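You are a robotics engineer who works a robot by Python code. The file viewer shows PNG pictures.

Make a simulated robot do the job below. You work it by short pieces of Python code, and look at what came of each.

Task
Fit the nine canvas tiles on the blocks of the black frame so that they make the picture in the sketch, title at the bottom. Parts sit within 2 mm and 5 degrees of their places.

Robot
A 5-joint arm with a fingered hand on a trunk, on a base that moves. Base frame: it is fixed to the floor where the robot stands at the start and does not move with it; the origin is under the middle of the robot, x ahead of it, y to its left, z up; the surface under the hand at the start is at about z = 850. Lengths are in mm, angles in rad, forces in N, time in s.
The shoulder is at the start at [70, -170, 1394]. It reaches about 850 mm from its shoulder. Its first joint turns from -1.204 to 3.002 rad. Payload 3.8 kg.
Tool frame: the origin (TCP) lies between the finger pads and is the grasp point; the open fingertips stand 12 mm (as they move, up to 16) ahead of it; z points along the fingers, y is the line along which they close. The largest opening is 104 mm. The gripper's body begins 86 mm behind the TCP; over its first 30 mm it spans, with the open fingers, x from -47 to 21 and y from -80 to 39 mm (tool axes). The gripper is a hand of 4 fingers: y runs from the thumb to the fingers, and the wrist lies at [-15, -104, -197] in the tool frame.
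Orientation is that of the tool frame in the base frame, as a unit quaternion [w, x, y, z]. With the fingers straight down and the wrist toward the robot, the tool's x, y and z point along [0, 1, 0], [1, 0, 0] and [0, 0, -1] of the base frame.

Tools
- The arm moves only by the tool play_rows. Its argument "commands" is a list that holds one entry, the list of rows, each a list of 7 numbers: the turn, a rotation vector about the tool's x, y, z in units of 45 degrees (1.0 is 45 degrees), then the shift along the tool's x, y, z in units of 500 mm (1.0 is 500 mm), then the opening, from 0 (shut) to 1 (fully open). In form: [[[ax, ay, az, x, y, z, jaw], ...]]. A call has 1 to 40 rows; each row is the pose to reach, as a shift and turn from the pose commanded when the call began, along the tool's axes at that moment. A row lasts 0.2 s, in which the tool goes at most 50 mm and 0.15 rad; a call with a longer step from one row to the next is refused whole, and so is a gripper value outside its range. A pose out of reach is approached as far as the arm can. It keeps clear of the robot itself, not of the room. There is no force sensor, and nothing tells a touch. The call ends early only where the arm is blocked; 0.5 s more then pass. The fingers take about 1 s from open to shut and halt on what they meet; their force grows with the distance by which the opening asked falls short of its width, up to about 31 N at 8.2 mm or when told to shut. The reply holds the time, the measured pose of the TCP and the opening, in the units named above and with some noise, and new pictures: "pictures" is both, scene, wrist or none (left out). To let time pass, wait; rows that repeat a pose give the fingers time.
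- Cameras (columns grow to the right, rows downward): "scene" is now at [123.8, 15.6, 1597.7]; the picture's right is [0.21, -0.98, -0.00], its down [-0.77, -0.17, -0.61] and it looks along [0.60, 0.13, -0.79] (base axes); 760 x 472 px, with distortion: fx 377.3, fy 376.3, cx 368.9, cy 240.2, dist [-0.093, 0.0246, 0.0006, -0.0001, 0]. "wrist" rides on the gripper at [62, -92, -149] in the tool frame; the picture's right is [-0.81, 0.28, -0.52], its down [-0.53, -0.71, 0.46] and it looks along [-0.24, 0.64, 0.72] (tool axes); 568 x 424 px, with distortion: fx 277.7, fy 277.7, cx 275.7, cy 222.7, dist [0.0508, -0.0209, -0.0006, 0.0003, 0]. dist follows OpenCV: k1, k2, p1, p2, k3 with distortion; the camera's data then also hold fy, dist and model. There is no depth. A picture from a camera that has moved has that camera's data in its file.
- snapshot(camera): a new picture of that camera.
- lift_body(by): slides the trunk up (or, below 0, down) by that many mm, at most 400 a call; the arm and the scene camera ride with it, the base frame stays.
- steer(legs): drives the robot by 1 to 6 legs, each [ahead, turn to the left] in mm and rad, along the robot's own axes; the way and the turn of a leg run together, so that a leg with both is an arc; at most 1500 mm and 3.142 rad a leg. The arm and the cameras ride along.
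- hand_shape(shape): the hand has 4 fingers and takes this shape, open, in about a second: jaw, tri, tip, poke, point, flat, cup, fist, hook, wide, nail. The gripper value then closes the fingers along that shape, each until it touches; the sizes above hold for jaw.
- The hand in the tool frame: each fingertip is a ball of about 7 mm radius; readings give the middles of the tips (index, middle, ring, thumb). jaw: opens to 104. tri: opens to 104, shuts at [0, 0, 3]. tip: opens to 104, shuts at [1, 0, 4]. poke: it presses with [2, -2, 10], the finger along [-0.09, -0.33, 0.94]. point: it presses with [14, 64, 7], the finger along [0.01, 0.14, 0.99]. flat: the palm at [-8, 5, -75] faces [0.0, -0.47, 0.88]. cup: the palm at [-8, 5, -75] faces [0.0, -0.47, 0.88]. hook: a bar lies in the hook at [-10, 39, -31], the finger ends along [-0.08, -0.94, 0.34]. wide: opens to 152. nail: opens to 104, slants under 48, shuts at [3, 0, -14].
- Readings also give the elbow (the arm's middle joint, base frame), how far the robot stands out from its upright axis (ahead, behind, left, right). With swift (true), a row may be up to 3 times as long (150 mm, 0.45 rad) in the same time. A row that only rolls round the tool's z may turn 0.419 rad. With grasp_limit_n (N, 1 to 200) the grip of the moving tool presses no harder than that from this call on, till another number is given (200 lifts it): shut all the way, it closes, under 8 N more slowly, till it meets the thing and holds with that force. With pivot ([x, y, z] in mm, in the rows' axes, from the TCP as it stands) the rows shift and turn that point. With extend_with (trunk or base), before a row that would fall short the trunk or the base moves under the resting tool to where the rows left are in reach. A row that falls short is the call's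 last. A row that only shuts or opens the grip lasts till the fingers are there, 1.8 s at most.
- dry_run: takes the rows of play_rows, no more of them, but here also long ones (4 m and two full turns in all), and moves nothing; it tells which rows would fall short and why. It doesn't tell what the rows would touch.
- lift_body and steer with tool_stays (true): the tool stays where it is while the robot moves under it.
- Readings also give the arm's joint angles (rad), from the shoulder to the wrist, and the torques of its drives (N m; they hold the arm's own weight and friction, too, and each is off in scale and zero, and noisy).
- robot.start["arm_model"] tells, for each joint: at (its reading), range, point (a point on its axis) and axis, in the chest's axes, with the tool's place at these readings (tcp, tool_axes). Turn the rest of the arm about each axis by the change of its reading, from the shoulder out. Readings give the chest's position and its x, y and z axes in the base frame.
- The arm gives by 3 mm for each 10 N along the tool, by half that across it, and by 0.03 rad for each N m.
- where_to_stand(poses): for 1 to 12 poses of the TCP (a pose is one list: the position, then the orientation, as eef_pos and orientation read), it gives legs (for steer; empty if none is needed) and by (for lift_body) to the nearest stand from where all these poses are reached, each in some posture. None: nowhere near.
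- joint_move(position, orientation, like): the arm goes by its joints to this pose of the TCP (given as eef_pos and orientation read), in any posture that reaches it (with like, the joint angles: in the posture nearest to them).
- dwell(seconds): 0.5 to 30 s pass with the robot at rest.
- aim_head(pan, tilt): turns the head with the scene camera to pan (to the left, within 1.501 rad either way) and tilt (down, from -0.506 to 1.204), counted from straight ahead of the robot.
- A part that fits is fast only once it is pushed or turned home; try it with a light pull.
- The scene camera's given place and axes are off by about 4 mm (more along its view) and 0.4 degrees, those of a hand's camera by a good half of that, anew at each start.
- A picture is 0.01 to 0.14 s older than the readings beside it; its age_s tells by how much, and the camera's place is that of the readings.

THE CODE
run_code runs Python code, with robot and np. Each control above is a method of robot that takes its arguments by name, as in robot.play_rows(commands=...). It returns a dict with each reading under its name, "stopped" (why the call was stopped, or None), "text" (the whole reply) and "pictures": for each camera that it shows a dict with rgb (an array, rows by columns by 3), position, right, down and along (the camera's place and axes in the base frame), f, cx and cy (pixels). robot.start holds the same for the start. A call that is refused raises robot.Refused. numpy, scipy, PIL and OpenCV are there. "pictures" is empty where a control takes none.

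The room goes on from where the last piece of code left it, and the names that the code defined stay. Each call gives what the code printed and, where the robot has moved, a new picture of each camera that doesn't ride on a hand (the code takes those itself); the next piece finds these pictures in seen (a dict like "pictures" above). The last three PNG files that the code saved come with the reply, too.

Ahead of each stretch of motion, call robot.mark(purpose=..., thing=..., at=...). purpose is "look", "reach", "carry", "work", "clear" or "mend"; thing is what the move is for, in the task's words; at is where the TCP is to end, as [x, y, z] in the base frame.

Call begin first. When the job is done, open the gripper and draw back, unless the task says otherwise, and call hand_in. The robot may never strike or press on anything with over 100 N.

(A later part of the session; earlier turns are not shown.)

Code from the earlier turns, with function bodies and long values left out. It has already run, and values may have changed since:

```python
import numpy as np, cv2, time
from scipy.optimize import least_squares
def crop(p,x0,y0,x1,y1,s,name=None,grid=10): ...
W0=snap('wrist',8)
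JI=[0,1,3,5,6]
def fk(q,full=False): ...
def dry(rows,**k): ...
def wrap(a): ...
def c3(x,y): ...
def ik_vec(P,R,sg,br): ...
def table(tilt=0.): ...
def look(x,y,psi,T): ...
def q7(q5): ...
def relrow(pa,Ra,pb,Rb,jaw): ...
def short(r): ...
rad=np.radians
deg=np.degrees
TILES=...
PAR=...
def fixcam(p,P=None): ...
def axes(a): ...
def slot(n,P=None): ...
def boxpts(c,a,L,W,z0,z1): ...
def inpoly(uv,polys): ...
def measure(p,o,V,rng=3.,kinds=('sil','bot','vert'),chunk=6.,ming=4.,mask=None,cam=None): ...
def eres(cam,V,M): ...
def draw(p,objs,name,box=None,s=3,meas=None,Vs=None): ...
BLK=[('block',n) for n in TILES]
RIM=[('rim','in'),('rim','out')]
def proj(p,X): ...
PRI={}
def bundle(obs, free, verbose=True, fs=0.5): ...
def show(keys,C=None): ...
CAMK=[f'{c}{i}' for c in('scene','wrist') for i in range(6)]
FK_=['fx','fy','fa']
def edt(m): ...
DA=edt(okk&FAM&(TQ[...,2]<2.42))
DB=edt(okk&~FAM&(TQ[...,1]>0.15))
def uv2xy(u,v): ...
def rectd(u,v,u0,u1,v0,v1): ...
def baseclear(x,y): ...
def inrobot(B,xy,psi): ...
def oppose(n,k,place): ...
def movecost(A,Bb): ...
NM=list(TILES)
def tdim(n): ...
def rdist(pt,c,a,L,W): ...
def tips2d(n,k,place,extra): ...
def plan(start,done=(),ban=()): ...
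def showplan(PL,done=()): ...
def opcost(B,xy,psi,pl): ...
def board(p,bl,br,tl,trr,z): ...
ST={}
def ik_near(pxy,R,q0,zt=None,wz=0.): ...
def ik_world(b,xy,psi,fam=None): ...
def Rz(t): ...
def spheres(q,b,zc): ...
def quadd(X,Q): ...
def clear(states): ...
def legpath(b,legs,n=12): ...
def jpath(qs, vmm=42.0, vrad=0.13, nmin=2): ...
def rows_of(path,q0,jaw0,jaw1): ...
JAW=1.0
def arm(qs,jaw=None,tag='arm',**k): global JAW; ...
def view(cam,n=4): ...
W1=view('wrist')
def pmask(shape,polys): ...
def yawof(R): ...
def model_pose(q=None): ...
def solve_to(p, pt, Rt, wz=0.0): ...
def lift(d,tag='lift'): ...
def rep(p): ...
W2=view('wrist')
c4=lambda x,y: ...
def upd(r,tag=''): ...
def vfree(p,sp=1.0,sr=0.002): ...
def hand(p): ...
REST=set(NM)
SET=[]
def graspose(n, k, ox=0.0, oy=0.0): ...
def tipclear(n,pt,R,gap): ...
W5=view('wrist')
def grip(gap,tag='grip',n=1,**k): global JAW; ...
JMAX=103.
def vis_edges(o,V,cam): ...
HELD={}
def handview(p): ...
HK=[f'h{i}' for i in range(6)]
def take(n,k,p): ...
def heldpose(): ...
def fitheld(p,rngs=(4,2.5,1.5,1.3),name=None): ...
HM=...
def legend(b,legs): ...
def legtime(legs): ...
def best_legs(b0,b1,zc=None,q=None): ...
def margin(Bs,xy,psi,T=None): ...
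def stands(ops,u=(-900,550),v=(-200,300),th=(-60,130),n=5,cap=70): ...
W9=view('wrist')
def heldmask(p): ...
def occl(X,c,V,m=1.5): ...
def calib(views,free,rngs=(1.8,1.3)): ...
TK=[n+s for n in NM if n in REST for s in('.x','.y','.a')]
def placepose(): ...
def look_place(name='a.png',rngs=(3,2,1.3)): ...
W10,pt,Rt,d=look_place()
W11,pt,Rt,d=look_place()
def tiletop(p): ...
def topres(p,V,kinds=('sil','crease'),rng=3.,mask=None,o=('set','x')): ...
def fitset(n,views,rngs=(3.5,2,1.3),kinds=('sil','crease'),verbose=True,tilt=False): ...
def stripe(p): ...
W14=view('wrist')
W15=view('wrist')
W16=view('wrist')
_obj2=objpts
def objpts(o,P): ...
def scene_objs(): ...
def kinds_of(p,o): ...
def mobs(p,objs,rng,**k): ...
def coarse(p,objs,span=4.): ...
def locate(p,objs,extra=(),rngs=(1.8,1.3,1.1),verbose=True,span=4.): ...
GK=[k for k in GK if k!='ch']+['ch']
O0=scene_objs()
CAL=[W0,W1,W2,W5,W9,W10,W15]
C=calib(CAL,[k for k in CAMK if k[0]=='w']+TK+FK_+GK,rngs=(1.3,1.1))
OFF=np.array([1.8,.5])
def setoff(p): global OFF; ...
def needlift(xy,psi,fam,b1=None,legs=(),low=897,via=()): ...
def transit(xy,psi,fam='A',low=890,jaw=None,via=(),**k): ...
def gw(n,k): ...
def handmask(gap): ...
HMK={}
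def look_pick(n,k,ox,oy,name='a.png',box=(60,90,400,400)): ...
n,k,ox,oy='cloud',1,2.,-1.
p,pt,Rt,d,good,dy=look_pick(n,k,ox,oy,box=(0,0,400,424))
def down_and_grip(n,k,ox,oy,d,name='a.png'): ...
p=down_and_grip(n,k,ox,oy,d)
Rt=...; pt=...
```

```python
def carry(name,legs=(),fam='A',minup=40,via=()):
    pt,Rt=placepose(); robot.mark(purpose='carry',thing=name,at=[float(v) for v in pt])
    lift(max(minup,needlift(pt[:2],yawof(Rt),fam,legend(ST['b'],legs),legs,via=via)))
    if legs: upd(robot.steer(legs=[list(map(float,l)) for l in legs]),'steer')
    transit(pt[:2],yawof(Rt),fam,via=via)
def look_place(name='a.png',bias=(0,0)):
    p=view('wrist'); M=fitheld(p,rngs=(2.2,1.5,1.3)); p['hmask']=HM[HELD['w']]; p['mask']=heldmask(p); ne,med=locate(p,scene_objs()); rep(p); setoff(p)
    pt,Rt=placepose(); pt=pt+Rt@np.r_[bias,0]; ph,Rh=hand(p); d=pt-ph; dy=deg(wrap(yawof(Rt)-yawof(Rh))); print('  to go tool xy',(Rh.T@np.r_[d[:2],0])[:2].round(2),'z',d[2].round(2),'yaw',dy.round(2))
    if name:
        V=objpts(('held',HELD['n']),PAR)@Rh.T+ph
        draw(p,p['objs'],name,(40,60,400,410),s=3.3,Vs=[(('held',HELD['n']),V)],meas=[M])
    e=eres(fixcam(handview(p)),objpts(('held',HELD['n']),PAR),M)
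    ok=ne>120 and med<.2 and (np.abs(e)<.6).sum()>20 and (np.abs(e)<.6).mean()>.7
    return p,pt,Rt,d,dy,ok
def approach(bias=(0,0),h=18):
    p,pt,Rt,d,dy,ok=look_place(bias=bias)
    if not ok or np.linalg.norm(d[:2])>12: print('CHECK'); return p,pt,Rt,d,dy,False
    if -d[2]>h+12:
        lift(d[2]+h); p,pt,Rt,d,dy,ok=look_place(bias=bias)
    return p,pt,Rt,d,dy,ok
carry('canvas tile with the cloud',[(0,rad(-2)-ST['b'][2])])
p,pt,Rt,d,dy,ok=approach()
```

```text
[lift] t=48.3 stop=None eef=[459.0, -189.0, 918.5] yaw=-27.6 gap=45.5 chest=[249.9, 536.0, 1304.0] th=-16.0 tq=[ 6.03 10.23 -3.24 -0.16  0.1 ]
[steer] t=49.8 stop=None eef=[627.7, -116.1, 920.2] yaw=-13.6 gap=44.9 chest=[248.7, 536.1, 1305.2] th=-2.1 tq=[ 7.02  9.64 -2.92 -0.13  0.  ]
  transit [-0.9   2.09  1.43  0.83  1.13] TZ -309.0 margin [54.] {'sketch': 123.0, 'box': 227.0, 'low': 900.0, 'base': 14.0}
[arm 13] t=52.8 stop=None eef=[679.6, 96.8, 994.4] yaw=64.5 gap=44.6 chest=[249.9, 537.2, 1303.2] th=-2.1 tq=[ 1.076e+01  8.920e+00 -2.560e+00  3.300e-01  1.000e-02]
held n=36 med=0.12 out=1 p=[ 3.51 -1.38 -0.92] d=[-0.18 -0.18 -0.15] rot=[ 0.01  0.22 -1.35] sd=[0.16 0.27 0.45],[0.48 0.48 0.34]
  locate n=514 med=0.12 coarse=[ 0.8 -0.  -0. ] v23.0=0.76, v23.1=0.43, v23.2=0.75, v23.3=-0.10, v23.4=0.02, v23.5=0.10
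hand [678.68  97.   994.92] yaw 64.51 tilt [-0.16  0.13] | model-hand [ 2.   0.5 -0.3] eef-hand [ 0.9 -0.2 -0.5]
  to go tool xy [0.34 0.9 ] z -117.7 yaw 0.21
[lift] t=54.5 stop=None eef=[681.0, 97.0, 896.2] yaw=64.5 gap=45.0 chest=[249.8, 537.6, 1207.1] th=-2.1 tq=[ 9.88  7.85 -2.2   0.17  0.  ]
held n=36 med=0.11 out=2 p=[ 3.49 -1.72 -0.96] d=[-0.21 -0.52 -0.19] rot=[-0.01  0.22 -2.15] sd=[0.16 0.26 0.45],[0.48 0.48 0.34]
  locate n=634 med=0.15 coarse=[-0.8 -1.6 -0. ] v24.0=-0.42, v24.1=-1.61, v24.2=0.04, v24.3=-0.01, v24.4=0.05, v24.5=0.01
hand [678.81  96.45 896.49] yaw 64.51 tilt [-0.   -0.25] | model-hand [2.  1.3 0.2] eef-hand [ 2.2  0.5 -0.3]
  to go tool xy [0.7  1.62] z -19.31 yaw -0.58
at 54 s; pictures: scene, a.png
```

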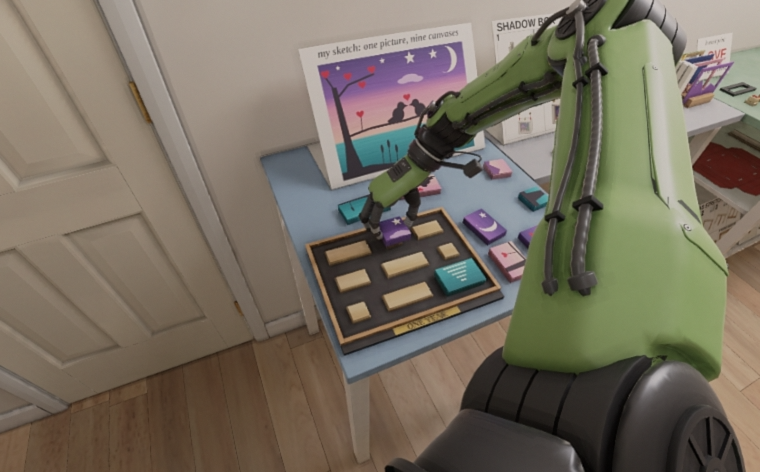

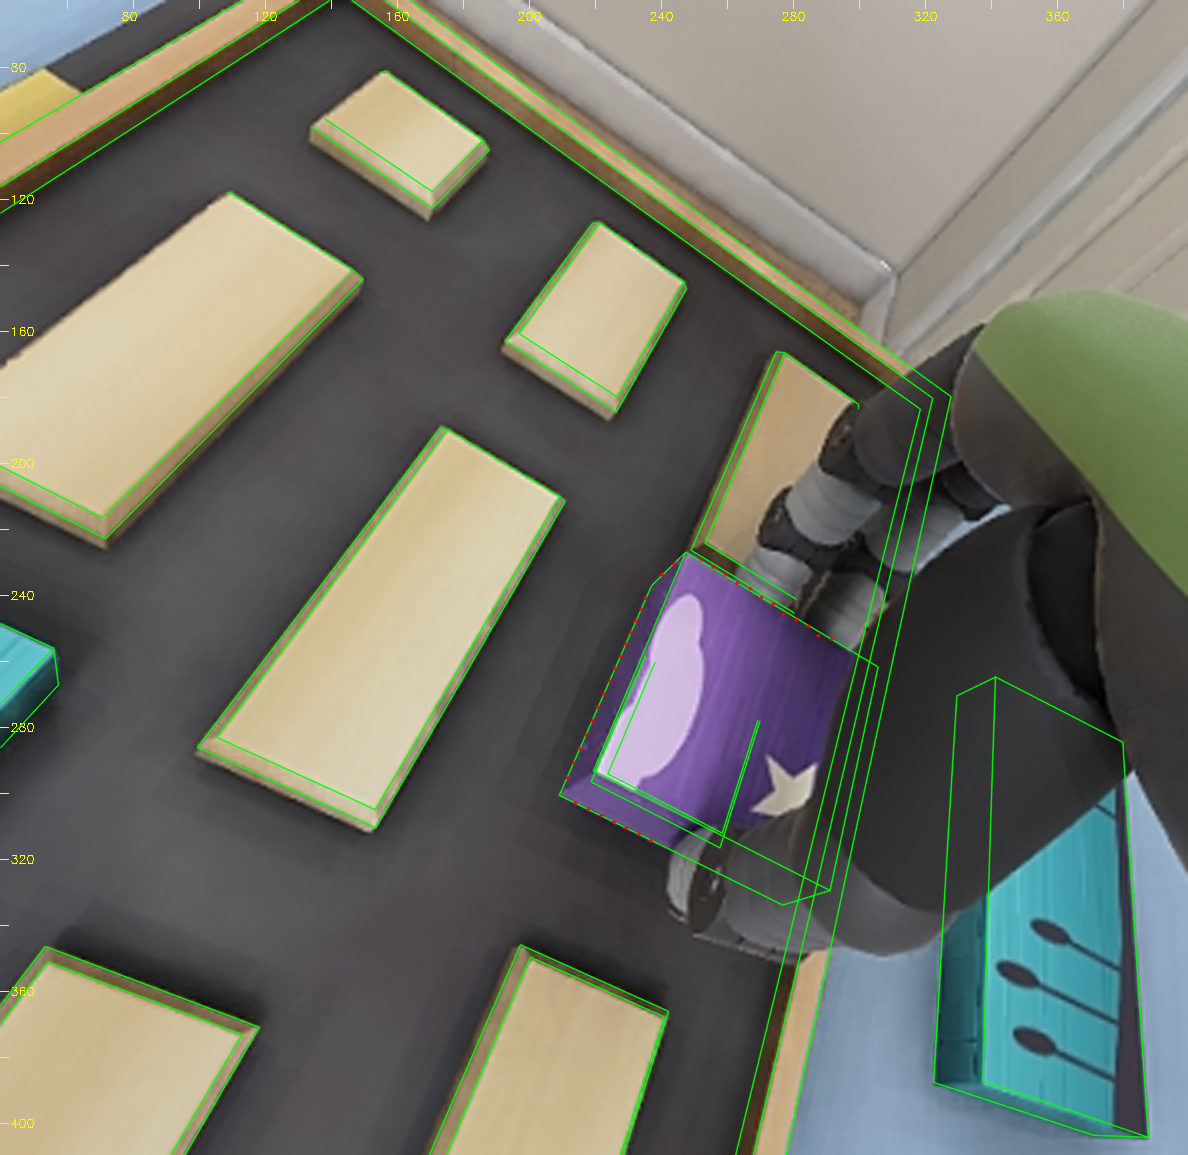

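```python
def set_down(p,pt,Rt,d,dy,hrel=1.5,extra=5,bias=(0,0)):
    n=HELD['n']; w=gw(n,HELD['k']); z=hand(p)[0][2]
    if np.linalg.norm(d[:2])>.8 or abs(dy)>1.2:
        q,e,z=solve_to(p,pt,Rt); arm([q],nmin=2)
    lift(pt[2]+hrel-z)
    p,pt,Rt,d,dy,ok=look_place('b.png',bias=bias); tiletop(p)
    if np.linalg.norm(d[:2])>2.2 or -d[2]>6.5: print('NOT RELEASED'); return p,pt,Rt,d,dy,False
    return p,pt,Rt,d,dy,True
def release(name,extra=5):
    n=HELD['n']; w=gw(n,HELD['k'])
    robot.mark(purpose='clear',thing=name,at=[float(ST['pe'][0]),float(ST['pe'][1]),920.])
    grip(w+extra,'open'); SET.append(n); 
    p=view('wrist'); p['hmask']=HM[HELD['w']]|handmask(w+extra); p['mask']=heldmask(p); HELD.clear()
    for s_ in('.du','.dv','.dz','.da'): PAR[n+s_]=0.
    locate(p,scene_objs()); setoff(p); p['hmask']=HM[int(round(w/25)*25)]
    obs=fitset(n,[p],rngs=(2.2,1.3),kinds=('sil','crease','bot'))
    draw(p,[('set',m) for m in SET],'c.png',(100,110,400,410),3.6,[obs[0][1][0][1]]); return p
p,pt,Rt,d,dy,ok=set_down(p,pt,Rt,d,dy)
if ok: p=release('canvas tile with the cloud')
```

```text
[arm 2] t=55.4 stop=None eef=[680.8, 98.3, 894.3] yaw=64.0 gap=45.0 chest=[249.1, 536.5, 1203.1] th=-2.1 tq=[ 9.82  8.81 -2.64  0.35 -0.05]
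[lift] t=56.3 stop=None eef=[680.7, 98.1, 878.8] yaw=64.2 gap=45.3 chest=[249.2, 536.7, 1187.4] th=-2.1 tq=[ 9.88  8.41 -2.04  0.15  0.  ]
held n=34 med=0.13 out=1 p=[ 2.31 -1.68 -1.02] d=[-1.38 -0.48 -0.25] rot=[-0.06  0.13 -2.28] sd=[0.17 0.26 0.44],[0.48 0.48 0.4 ]
  locate n=590 med=0.17 coarse=[-0. -0. -0.] v25.0=0.14, v25.1=-0.32, v25.2=0.59, v25.3=-0.10, v25.4=0.06, v25.5=-0.02
hand [678.71  97.93 878.93] yaw 64.25 tilt [-0.04  0.21] | model-hand [ 1.9 -0.   0. ] eef-hand [ 2.   0.2 -0.1]
  to go tool xy [1.16 0.27] z -1.8 yaw -0.46
   tile du,dv,dz 0.36 1.18 1.8
[open] t=57.6 stop=None eef=[680.6, 97.9, 878.3] yaw=64.2 gap=56.6 chest=[249.5, 536.3, 1187.4] th=-2.1 tq=[10.2   8.71 -2.57  0.26  0.  ]
   tips [[8.8, 35.4, 4.6], [-8.7, 34.5, 4.3], [-25.2, -5.7, -57.0], [-1.8, -35.8, 3.1]]
  locate n=587 med=0.16 coarse=[ 0.8 -0.8 -0. ] v26.0=0.86, v26.1=-0.97, v26.2=-0.07, v26.3=0.01, v26.4=-0.01, v26.5=0.05
  set n=55 med=0.09 cloud.du=0.62±0.28, cloud.dv=-0.30±0.12, cloud.dz=-0.25±0.47, cloud.da=0.53±0.0042
at 58 s; pictures: scene, b.png, c.png
```

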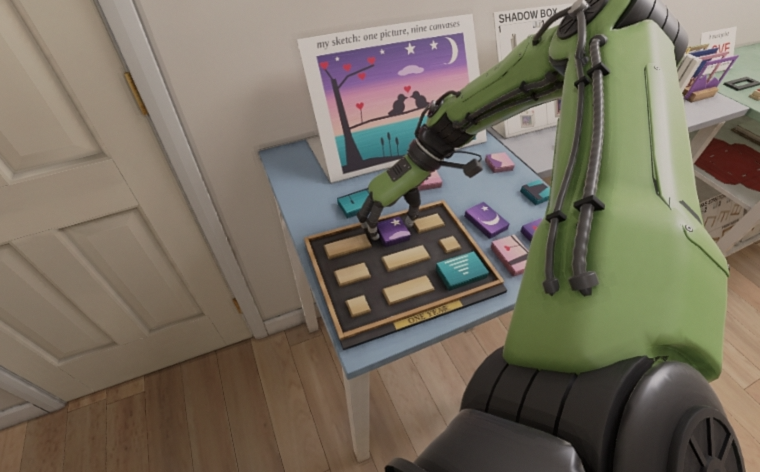

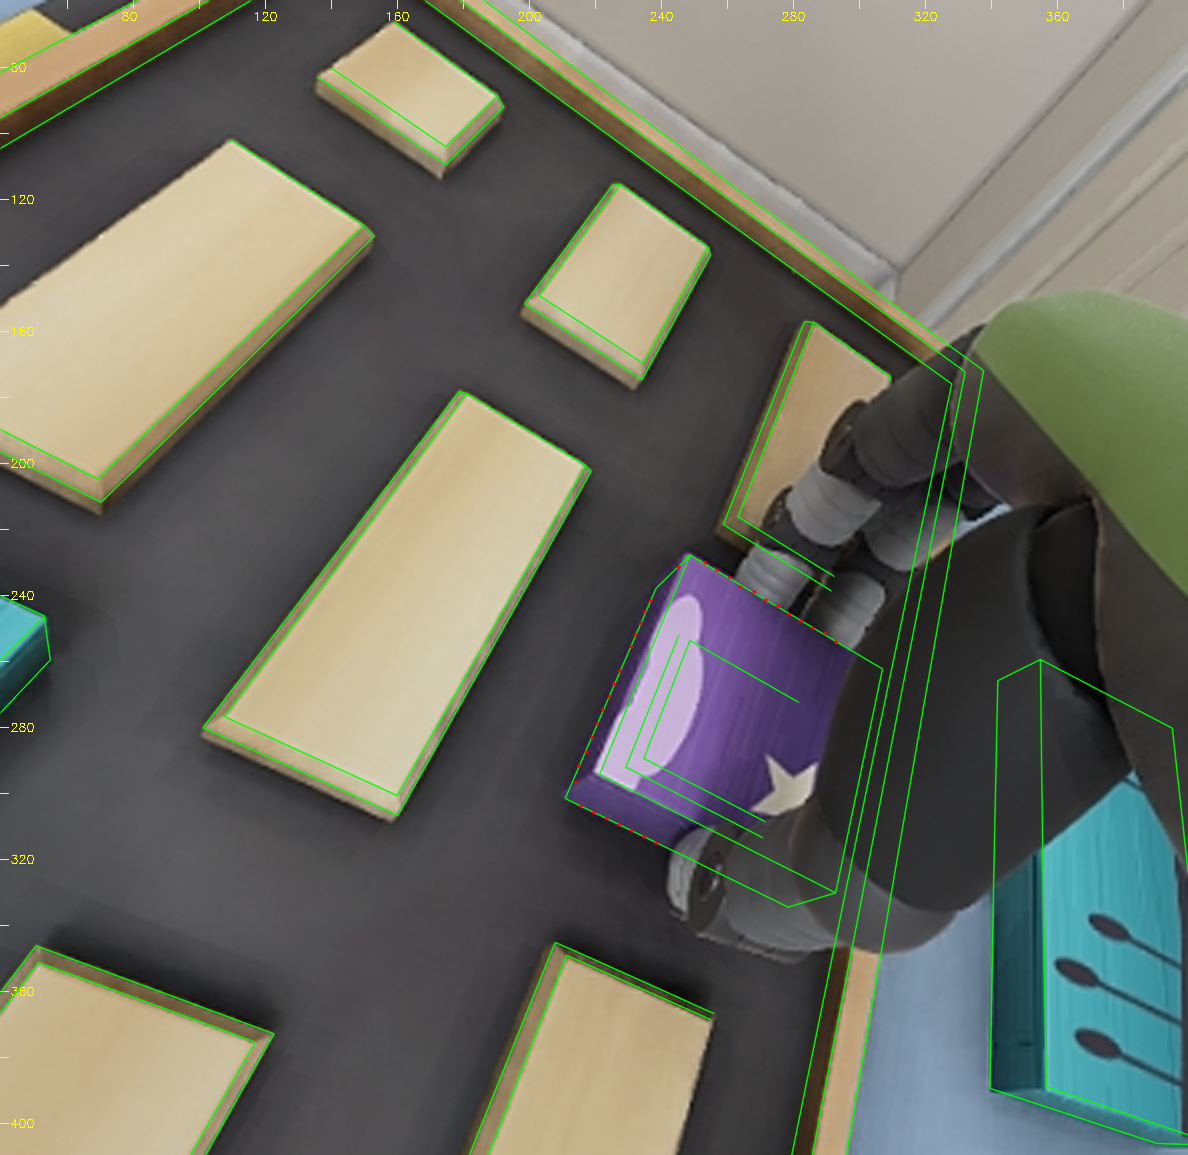

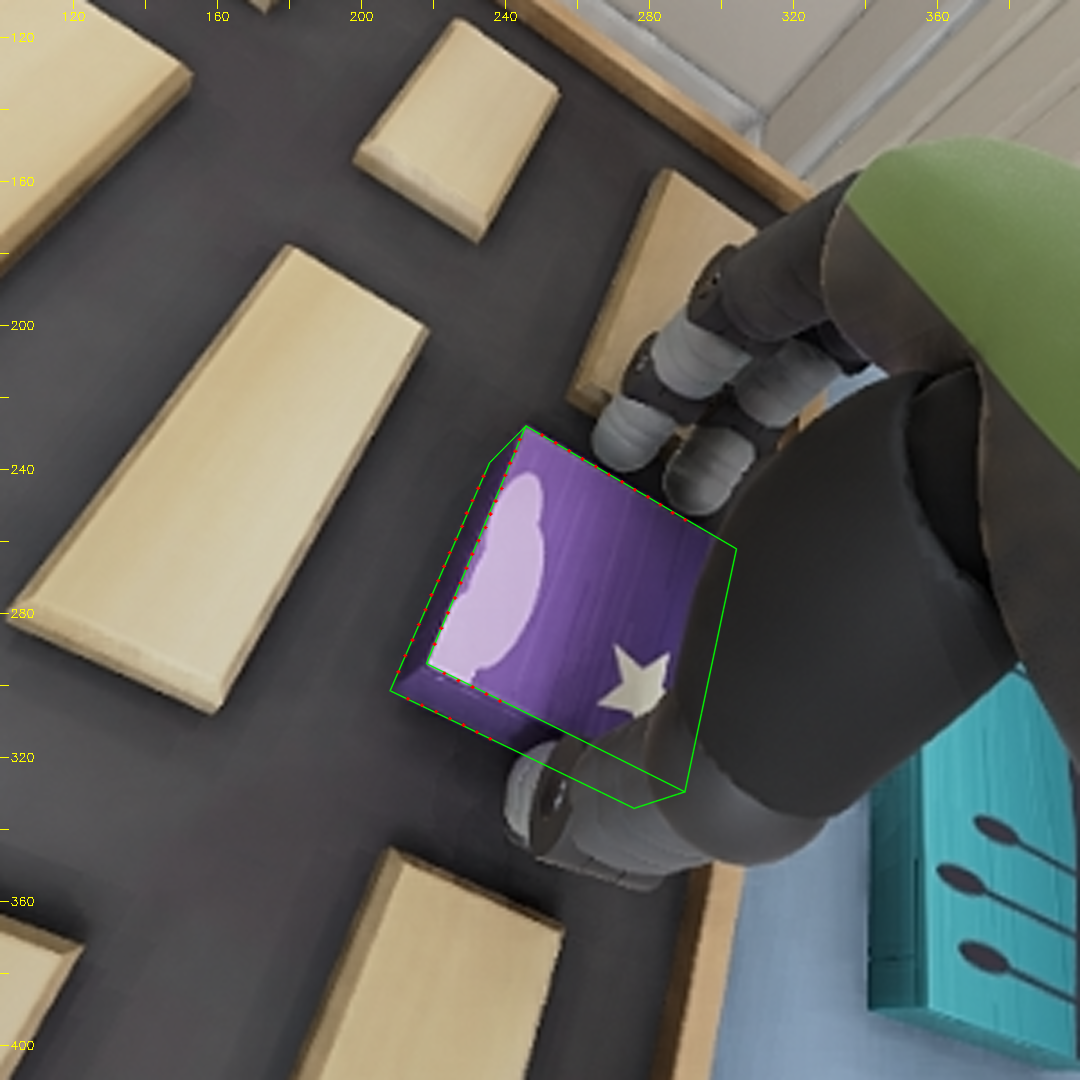

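```python
def thumbmask(w):
    cam=fixcam(handview(W1)); m=pmask((424,568),[[(568,195),(430,162),(370,143),(338,148),(325,175),(330,215),(300,243),(284,290),(280,299),(335,348),(385,300),(420,365),(470,395),(480,424),(568,424)]]).astype(np.uint8); h=w/2+6
    a_=np.array([0,-h,3.]); b_=np.array([0,-h-10,-18.]); c_=np.array([0,-(h*.4+32),-50.])
    for P0,P1,r_ in((a_,b_,9),(b_,c_,12)):
        for t in np.linspace(0,1,8):
            X=P0+(P1-P0)*t; uv=proj(cam,X); cv2.circle(m,(int(uv[0]),int(uv[1])),int(277*r_/((X-cam['position'])@cam['along'])+3),1,-1)
    return m.astype(bool)
HM[75]=thumbmask(75); HM[100]=thumbmask(100)
def heldmask(p):
    cam=fixcam(handview(p)); uv=proj(cam,objpts(('held',HELD['n']),PAR)); m=pmask(p['rgb'].shape,[cv2.convexHull(uv.astype(np.float32))[:,0].round()])
    return cv2.dilate(m.astype(np.uint8),np.ones((9,9),np.uint8)).astype(bool)|HM[HELD['w']]|handmask(HELD['w'])
def fitheld(p,rngs=(2.5,1.5,1.3),name=None,kinds=('sil','bot','vert','crease')):
    h=handview(p); o=('held',HELD['n']); h['mask']=HM[HELD['w']] 
    for rng in rngs:
        M=measure(h,o,objpts(o,PAR),rng,mask=h['mask'],chunk=4.,kinds=kinds)
        x0=np.array([PAR[k] for k in HK]); sg=np.array([PRI[k][1] for k in HK]); cam=fixcam(h); fs=max(.35,rng/4); wt=np.clip(M[:,7]/15,.3,1)
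        def f(x):
            P=dict(PAR); P.update(zip(HK,x*sg)); e=eres(cam,objpts(o,P),M); return np.r_[wt*np.sign(e)*np.sqrt(fs*fs*np.log1p((e/fs)**2))/.5,x]
        s=least_squares(f,x0/sg); PAR.update(zip(HK,s.x*sg))
    e=eres(cam,objpts(o,PAR),M); hp,hR=heldpose()
    print(f"  held n={len(M)} med={np.median(np.abs(e)):.2f} out={(np.abs(e)>.8).sum()} p={hp.round(2)} rot={deg([PAR[k] for k in HK[3:]]).round(2)}")
    if name: draw(h,[o],name,(130,130,380,410),4.4,[M])
    return M
n,k='moon',1
for ox,oy in [(0,0),(4,0),(4,-1),(6,-1),(4,-2)]: print(ox,oy,tipclear(n,*graspose(n,k,ox,oy),85))
ox,oy=4.,-1.
def reach(name,n,k,ox,oy,legs=(),fam='A',open_=11,via=(),minup=28):
    pt,Rt=graspose(n,k,ox,oy)
    lift(max(minup,needlift(pt[:2],yawof(Rt),fam,legend(ST['b'],legs),legs,via=via)))
    robot.mark(purpose='reach',thing=name,at=[float(pt[0]),float(pt[1]),867.])
    if legs: upd(robot.steer(legs=[list(map(float,l)) for l in legs]),'steer')
    transit(pt[:2],yawof(Rt),fam,jaw=min(1,(gw(n,k)+open_)/JMAX),via=via)
    return look_pick(n,k,ox,oy,box=(0,0,400,424))
p,pt,Rt,d,good,dy=reach('canvas tile with the moon',n,k,ox,oy,open_=10)
print(ST['fingertips'])
```

```text
0 0 ({'trunk': 3.4}, 31.6)
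4 0 ({'trunk': 4.1}, 35.5)
4 -1 ({'trunk': 5.1}, 35.3)
6 -1 ({'trunk': 5.4}, 37.3)
4 -2 ({'trunk': 6.1}, 35.1)
[lift] t=60.3 stop=None eef=[679.9, 98.4, 1059.0] yaw=64.2 gap=56.7 chest=[250.3, 535.8, 1368.8] th=-2.1 tq=[11.04  8.93 -2.4   0.36  0.05]
  transit [-0.93  1.53  1.38  0.07  1.68] TZ -451.0 margin [70.] {'sketch': 173.0, 'box': 275.0, 'low': 896.0, 'base': 12.0}
[arm 12] t=63.2 stop=None eef=[569.9, -69.8, 918.7] yaw=-13.2 gap=85.7 chest=[250.0, 536.3, 1369.1] th=-2.1 tq=[ 3.52 10.3  -0.76 -0.14  0.04]
  locate n=527 med=0.12 coarse=[-0.   0.8 -0. ] v27.0=-0.31, v27.1=0.78, v27.2=-0.34, v27.3=0.00, v27.4=-0.10, v27.5=0.07, moon.x=568.79, moon.y=-67.32, moon.a=-102.85
hand [568.07 -69.82 918.8 ] yaw -13.16 tilt [0.2  0.16] | model-hand [ 2.   0.1 -0.8] eef-hand [ 1.8  0.  -0.1]
  tile edges 40/41 moved [-0.16  0.13] to go tool xy [-1.4   1.15] z -51.35 yaw 0.31
[[9.4, 50.1, 2.8], [-7.5, 49.4, 3.0], [-24.7, -7.7, -55.2], [0.2, -50.5, 3.3]]
at 63 s; pictures: scene, a.png
```

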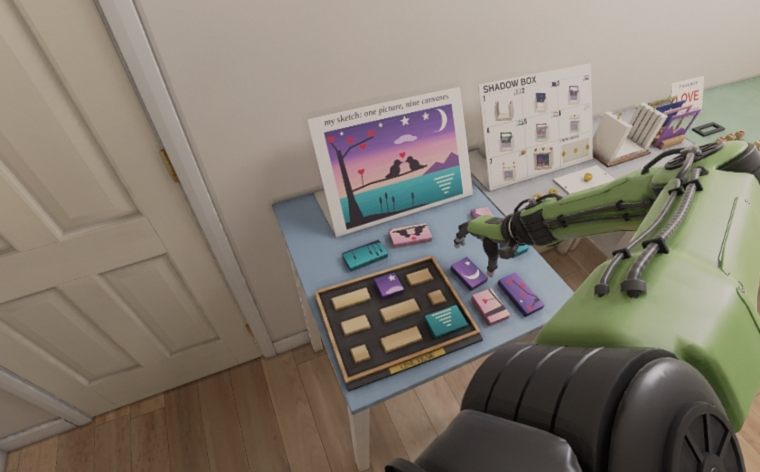

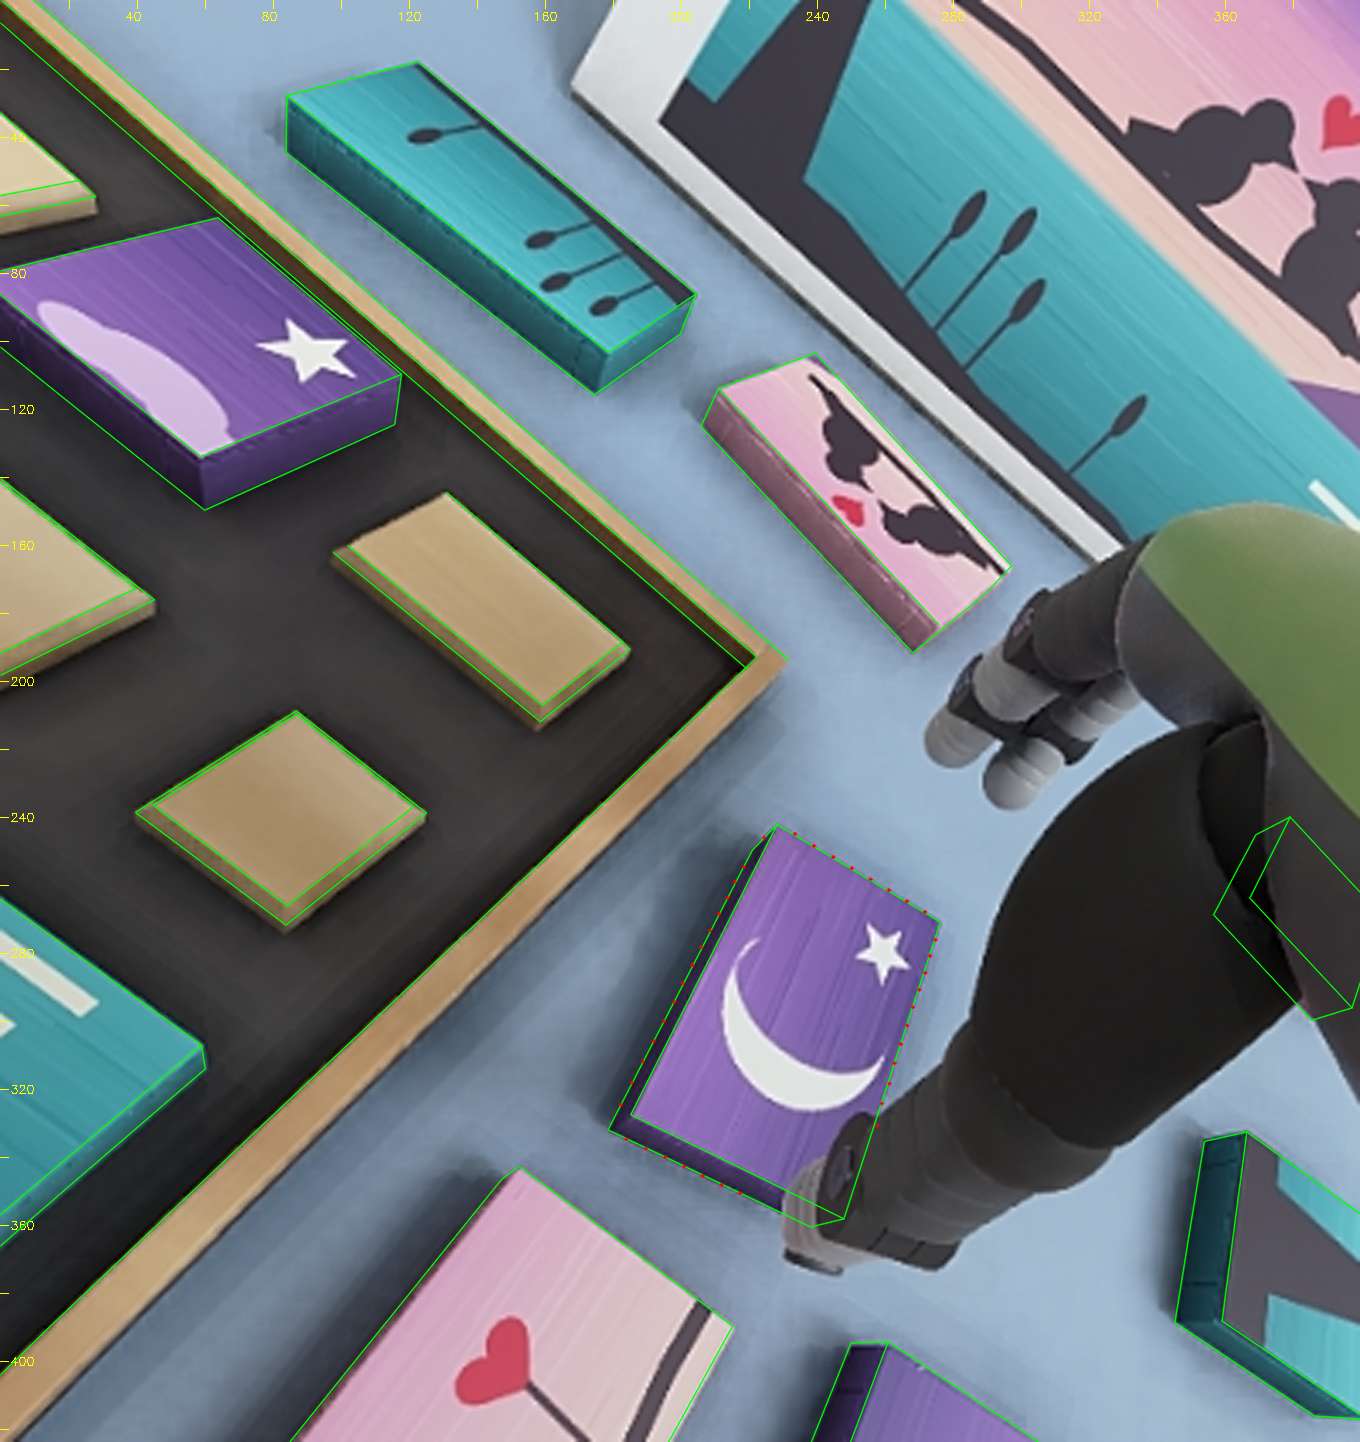

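```python
d[2]+=.3
p=down_and_grip(n,k,ox,oy,d)
if p:
    p2=view('wrist'); fitheld(p2,name='b.png')
    carry('canvas tile with the moon')
    p,pt,Rt,d,dy,ok=approach(bias=(0,-.5))
    print(ST['fingertips']); Sx=view('scene',8); uv=proj(fixcam(Sx),hand(p)[0]).astype(int); crop(Sx,uv[0]-60,uv[1]-60,uv[0]+60,uv[1]+40,10,'c.png')
```

```text
[lift] t=64.2 stop=None eef=[570.5, -71.6, 866.6] yaw=-13.1 gap=85.7 chest=[251.4, 536.1, 1318.1] th=-2.1 tq=[ 3.93  9.61 -0.58 -0.21 -0.02]
  locate n=462 med=0.10 coarse=[-0.8  0.8  0.8] v28.0=-0.90, v28.1=1.01, v28.2=0.56, v28.3=-0.05, v28.4=-0.05, v28.5=0.02, moon.x=568.79, moon.y=-67.28, moon.a=-102.77
hand [568.76 -70.27 866.63] yaw -13.05 tilt [0.17 0.18] | model-hand [2.8 0.1 0.6] eef-hand [ 1.7 -1.3 -0. ]
  tile edges 23/23 moved [0.01 0.04] to go tool xy [-1.07  0.38] z 0.82 yaw 0.28
[grip] t=65.5 stop=None eef=[570.4, -70.2, 866.7] yaw=-13.2 gap=73.7 chest=[248.7, 536.9, 1318.2] th=-2.1 tq=[ 3.45  9.87 -1.2  -0.09  0.07]
   tips [[8.1, 41.8, 3.3], [-9.0, 41.8, 4.4], [-24.9, -7.5, -59.6], [-0.9, -43.2, 4.2]]
  held n=75 med=0.10 out=1 p=[ 2.64 -0.68 -1.3 ] rot=[0.12 0.23 0.03]
[lift] t=66.7 stop=None eef=[568.3, -70.0, 920.2] yaw=-13.2 gap=72.6 chest=[250.7, 536.4, 1370.9] th=-2.1 tq=[ 4.23 10.04 -1.49  0.02  0.07]
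  transit [-0.98  2.    1.2   1.04  1.  ] TZ -322.0 margin [57.] {'sketch': 179.0, 'box': 280.0, 'low': 902.0, 'base': 13.0}
[arm 13] t=70.4 stop=None eef=[647.3, 28.8, 1048.2] yaw=65.6 gap=72.6 chest=[249.2, 536.1, 1371.8] th=-2.1 tq=[10.3   8.86 -2.44  0.27  0.02]
  held n=74 med=0.11 out=0 p=[ 2.22 -1.15 -1.17] rot=[-0.14 -0.08 -0.28]
  locate n=430 med=0.16 coarse=[-0.8 -0.8 -0.8] v30.0=-0.36, v30.1=0.15, v30.2=0.07, v30.3=-0.14, v30.4=0.03, v30.5=-0.01
hand [ 646.69   28.48 1047.44] yaw 65.55 tilt [-0.13 -0.32] | model-hand [ 0.6 -0.2 -0.2] eef-hand [0.6 0.3 0.8]
  to go tool xy [ 0.29 -1.32] z -170.46 yaw -0.06
[lift] t=72.7 stop=None eef=[648.4, 27.5, 895.4] yaw=65.6 gap=71.4 chest=[249.2, 538.4, 1219.0] th=-2.1 tq=[ 9.19  8.1  -2.67  0.26 -0.02]
  held n=74 med=0.09 out=1 p=[ 2.35 -1.05 -1.15] rot=[-0.05 -0.05 -0.44]
  locate n=612 med=0.13 coarse=[-1.6 -0.  -0. ] v31.0=-0.79, v31.1=-0.09, v31.2=0.15, v31.3=-0.03, v31.4=0.11, v31.5=0.11
hand [647.04  28.07 895.8 ] yaw 65.59 tilt [-0.08 -0.41] | model-hand [ 1.   1.7 -0.9] eef-hand [ 1.4 -0.6 -0.4]
  to go tool xy [ 0.65 -1.19] z -18.81 yaw -0.26
[[7.9, 40.8, 4.2], [-8.1, 42.0, 3.5], [-24.4, -3.3, -66.4], [0.0, -44.1, 3.3]]
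at 73 s; pictures: scene, b.png, a.png, c.png
```

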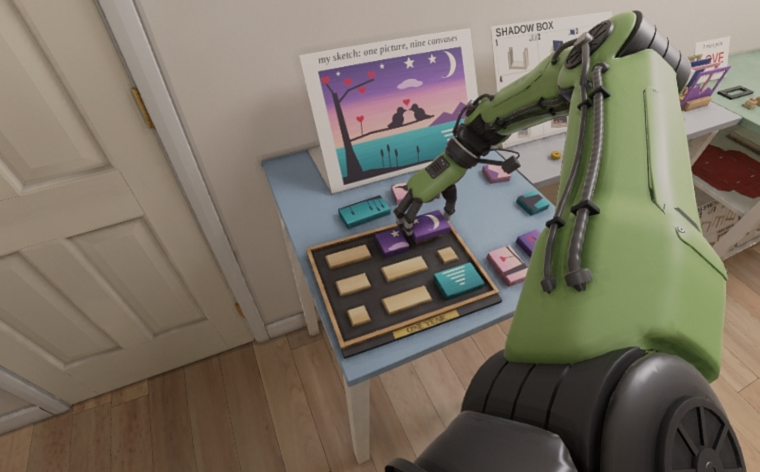

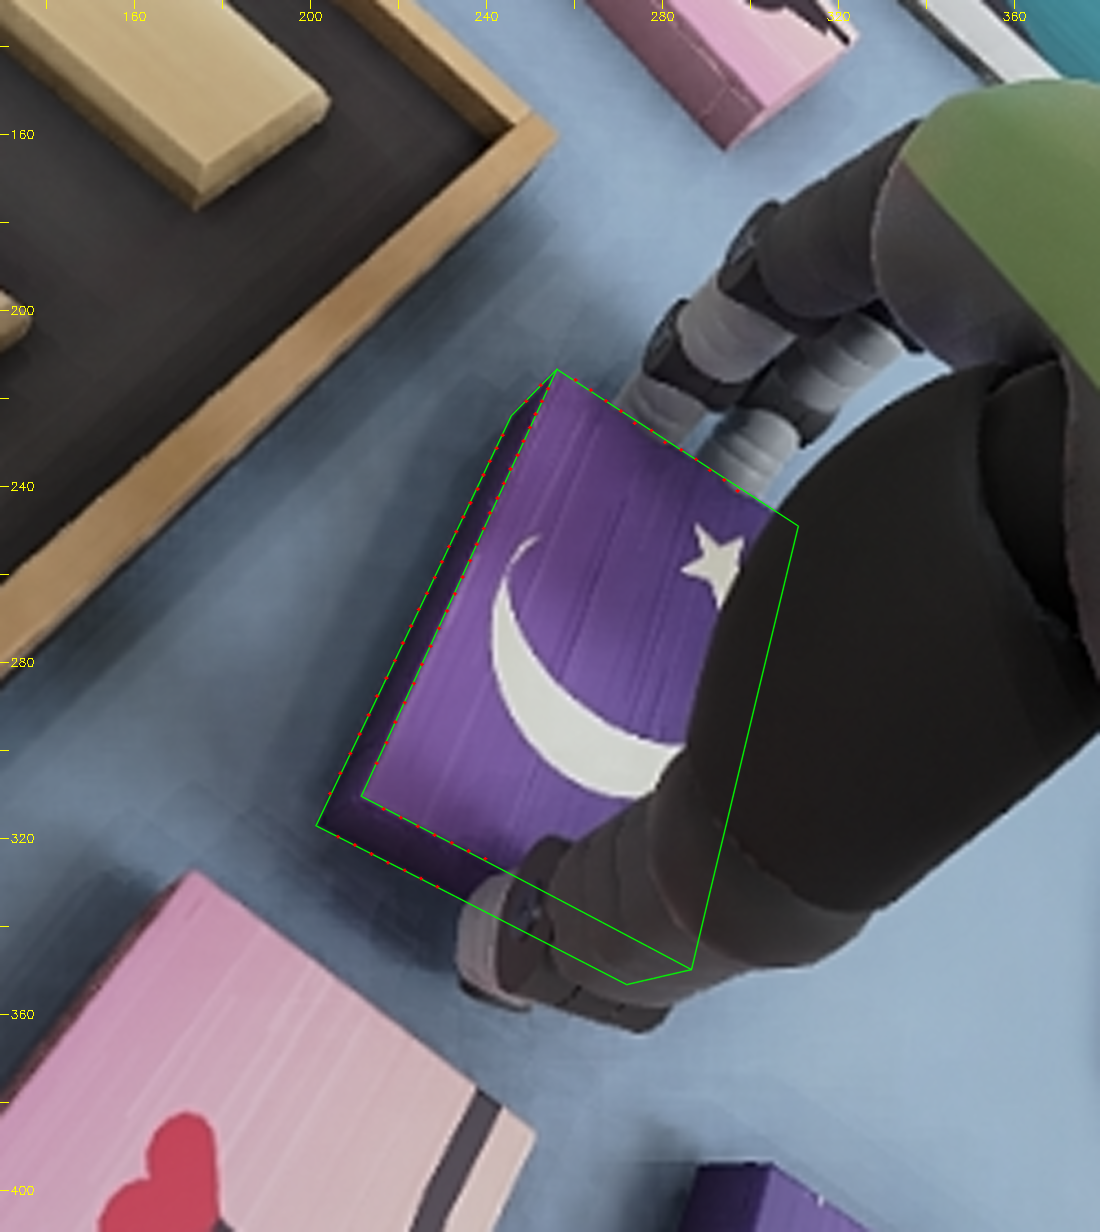

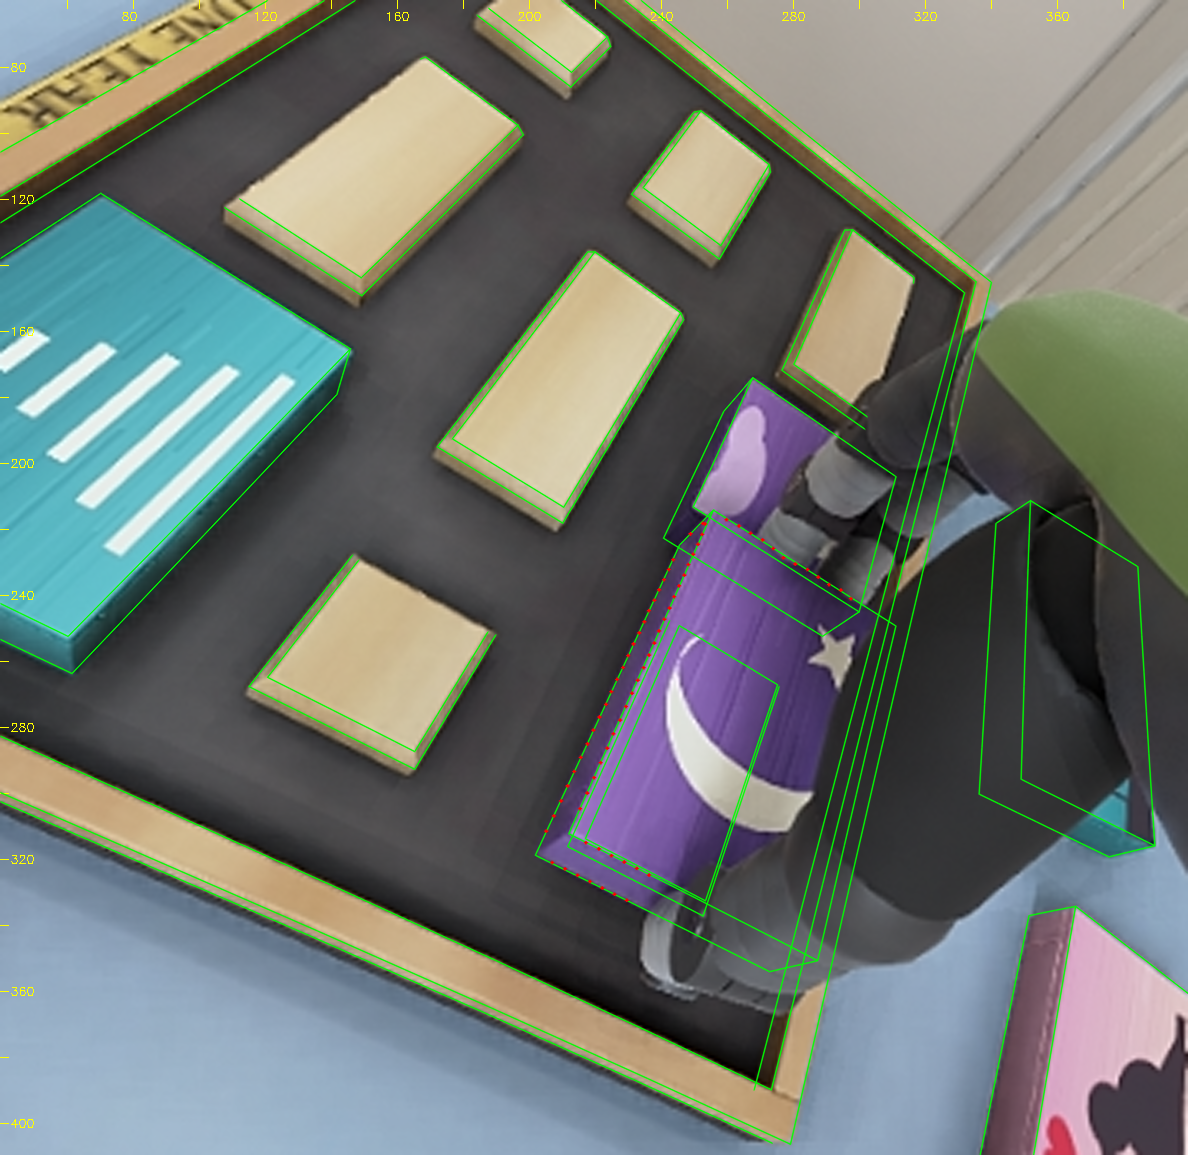

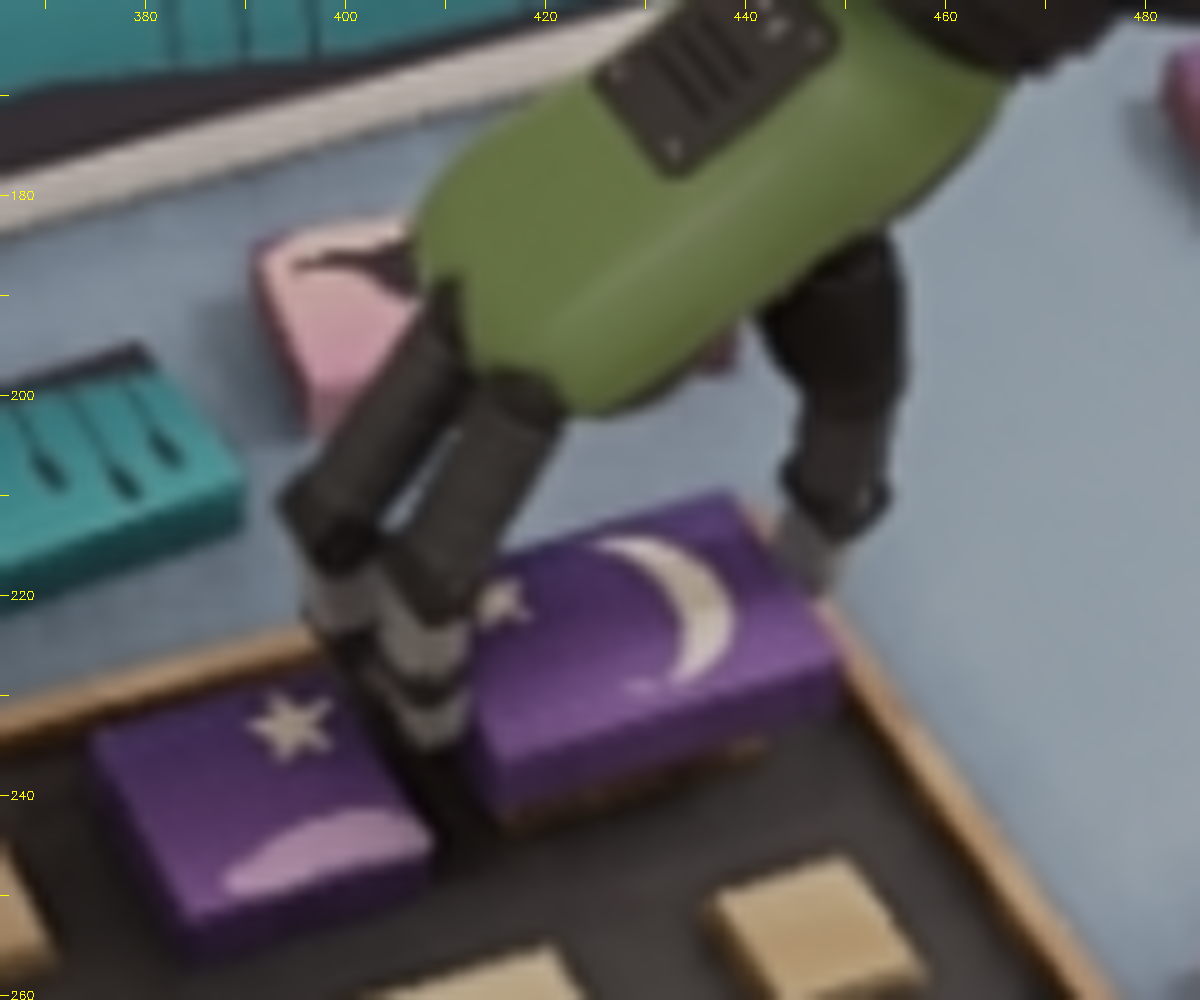

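```python
p,pt,Rt,d,dy,ok=set_down(p,pt,Rt,d,dy,hrel=4.6,bias=(0,-.5))
if ok: p=release('canvas tile with the moon',extra=2)
```

```text
[arm 2] t=73.5 stop=None eef=[647.5, 25.5, 895.9] yaw=65.8 gap=71.4 chest=[249.3, 536.5, 1215.9] th=-2.1 tq=[ 9.8   9.   -2.72  0.32  0.05]
[lift] t=74.4 stop=None eef=[648.8, 27.5, 882.9] yaw=65.6 gap=71.3 chest=[249.8, 536.2, 1201.4] th=-2.1 tq=[ 9.09  7.93 -2.61  0.22  0.03]
  held n=74 med=0.11 out=1 p=[ 2.39 -0.74 -1.34] rot=[ 0.05  0.3  -0.19]
  locate n=614 med=0.14 coarse=[-0.  -0.8 -0. ] v33.0=0.23, v33.1=-0.29, v33.2=0.33, v33.3=-0.12, v33.4=0.07, v33.5=0.03
hand [646.6   27.78 881.42] yaw 65.6 tilt [-0.1   0.36] | model-hand [ 1.6 -0.2  0.2] eef-hand [ 2.2 -0.3  1.5]
  to go tool xy [ 0.26 -1.02] z -4.62 yaw -0.03
   tile du,dv,dz -0.54 0.28 4.62
[open] t=75.5 stop=None eef=[648.4, 27.0, 882.4] yaw=65.5 gap=75.4 chest=[249.9, 535.7, 1201.4] th=-2.1 tq=[ 9.64  8.08 -2.37  0.43  0.1 ]
   tips [[6.8, 45.1, 4.1], [-8.0, 44.1, 3.8], [-24.4, -3.3, -66.4], [0.0, -46.8, 2.4]]
  locate n=618 med=0.16 coarse=[-0.8 -0.  -0. ] v34.0=-0.39, v34.1=0.10, v34.2=0.21, v34.3=-0.05, v34.4=0.02, v34.5=0.09
  set n=69 med=0.12 moon.du=0.50±0.18, moon.dv=-0.33±0.095, moon.dz=-0.82±0.37, moon.da=-0.41±0.0026
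at 76 s; pictures: scene, b.png, c.png
```

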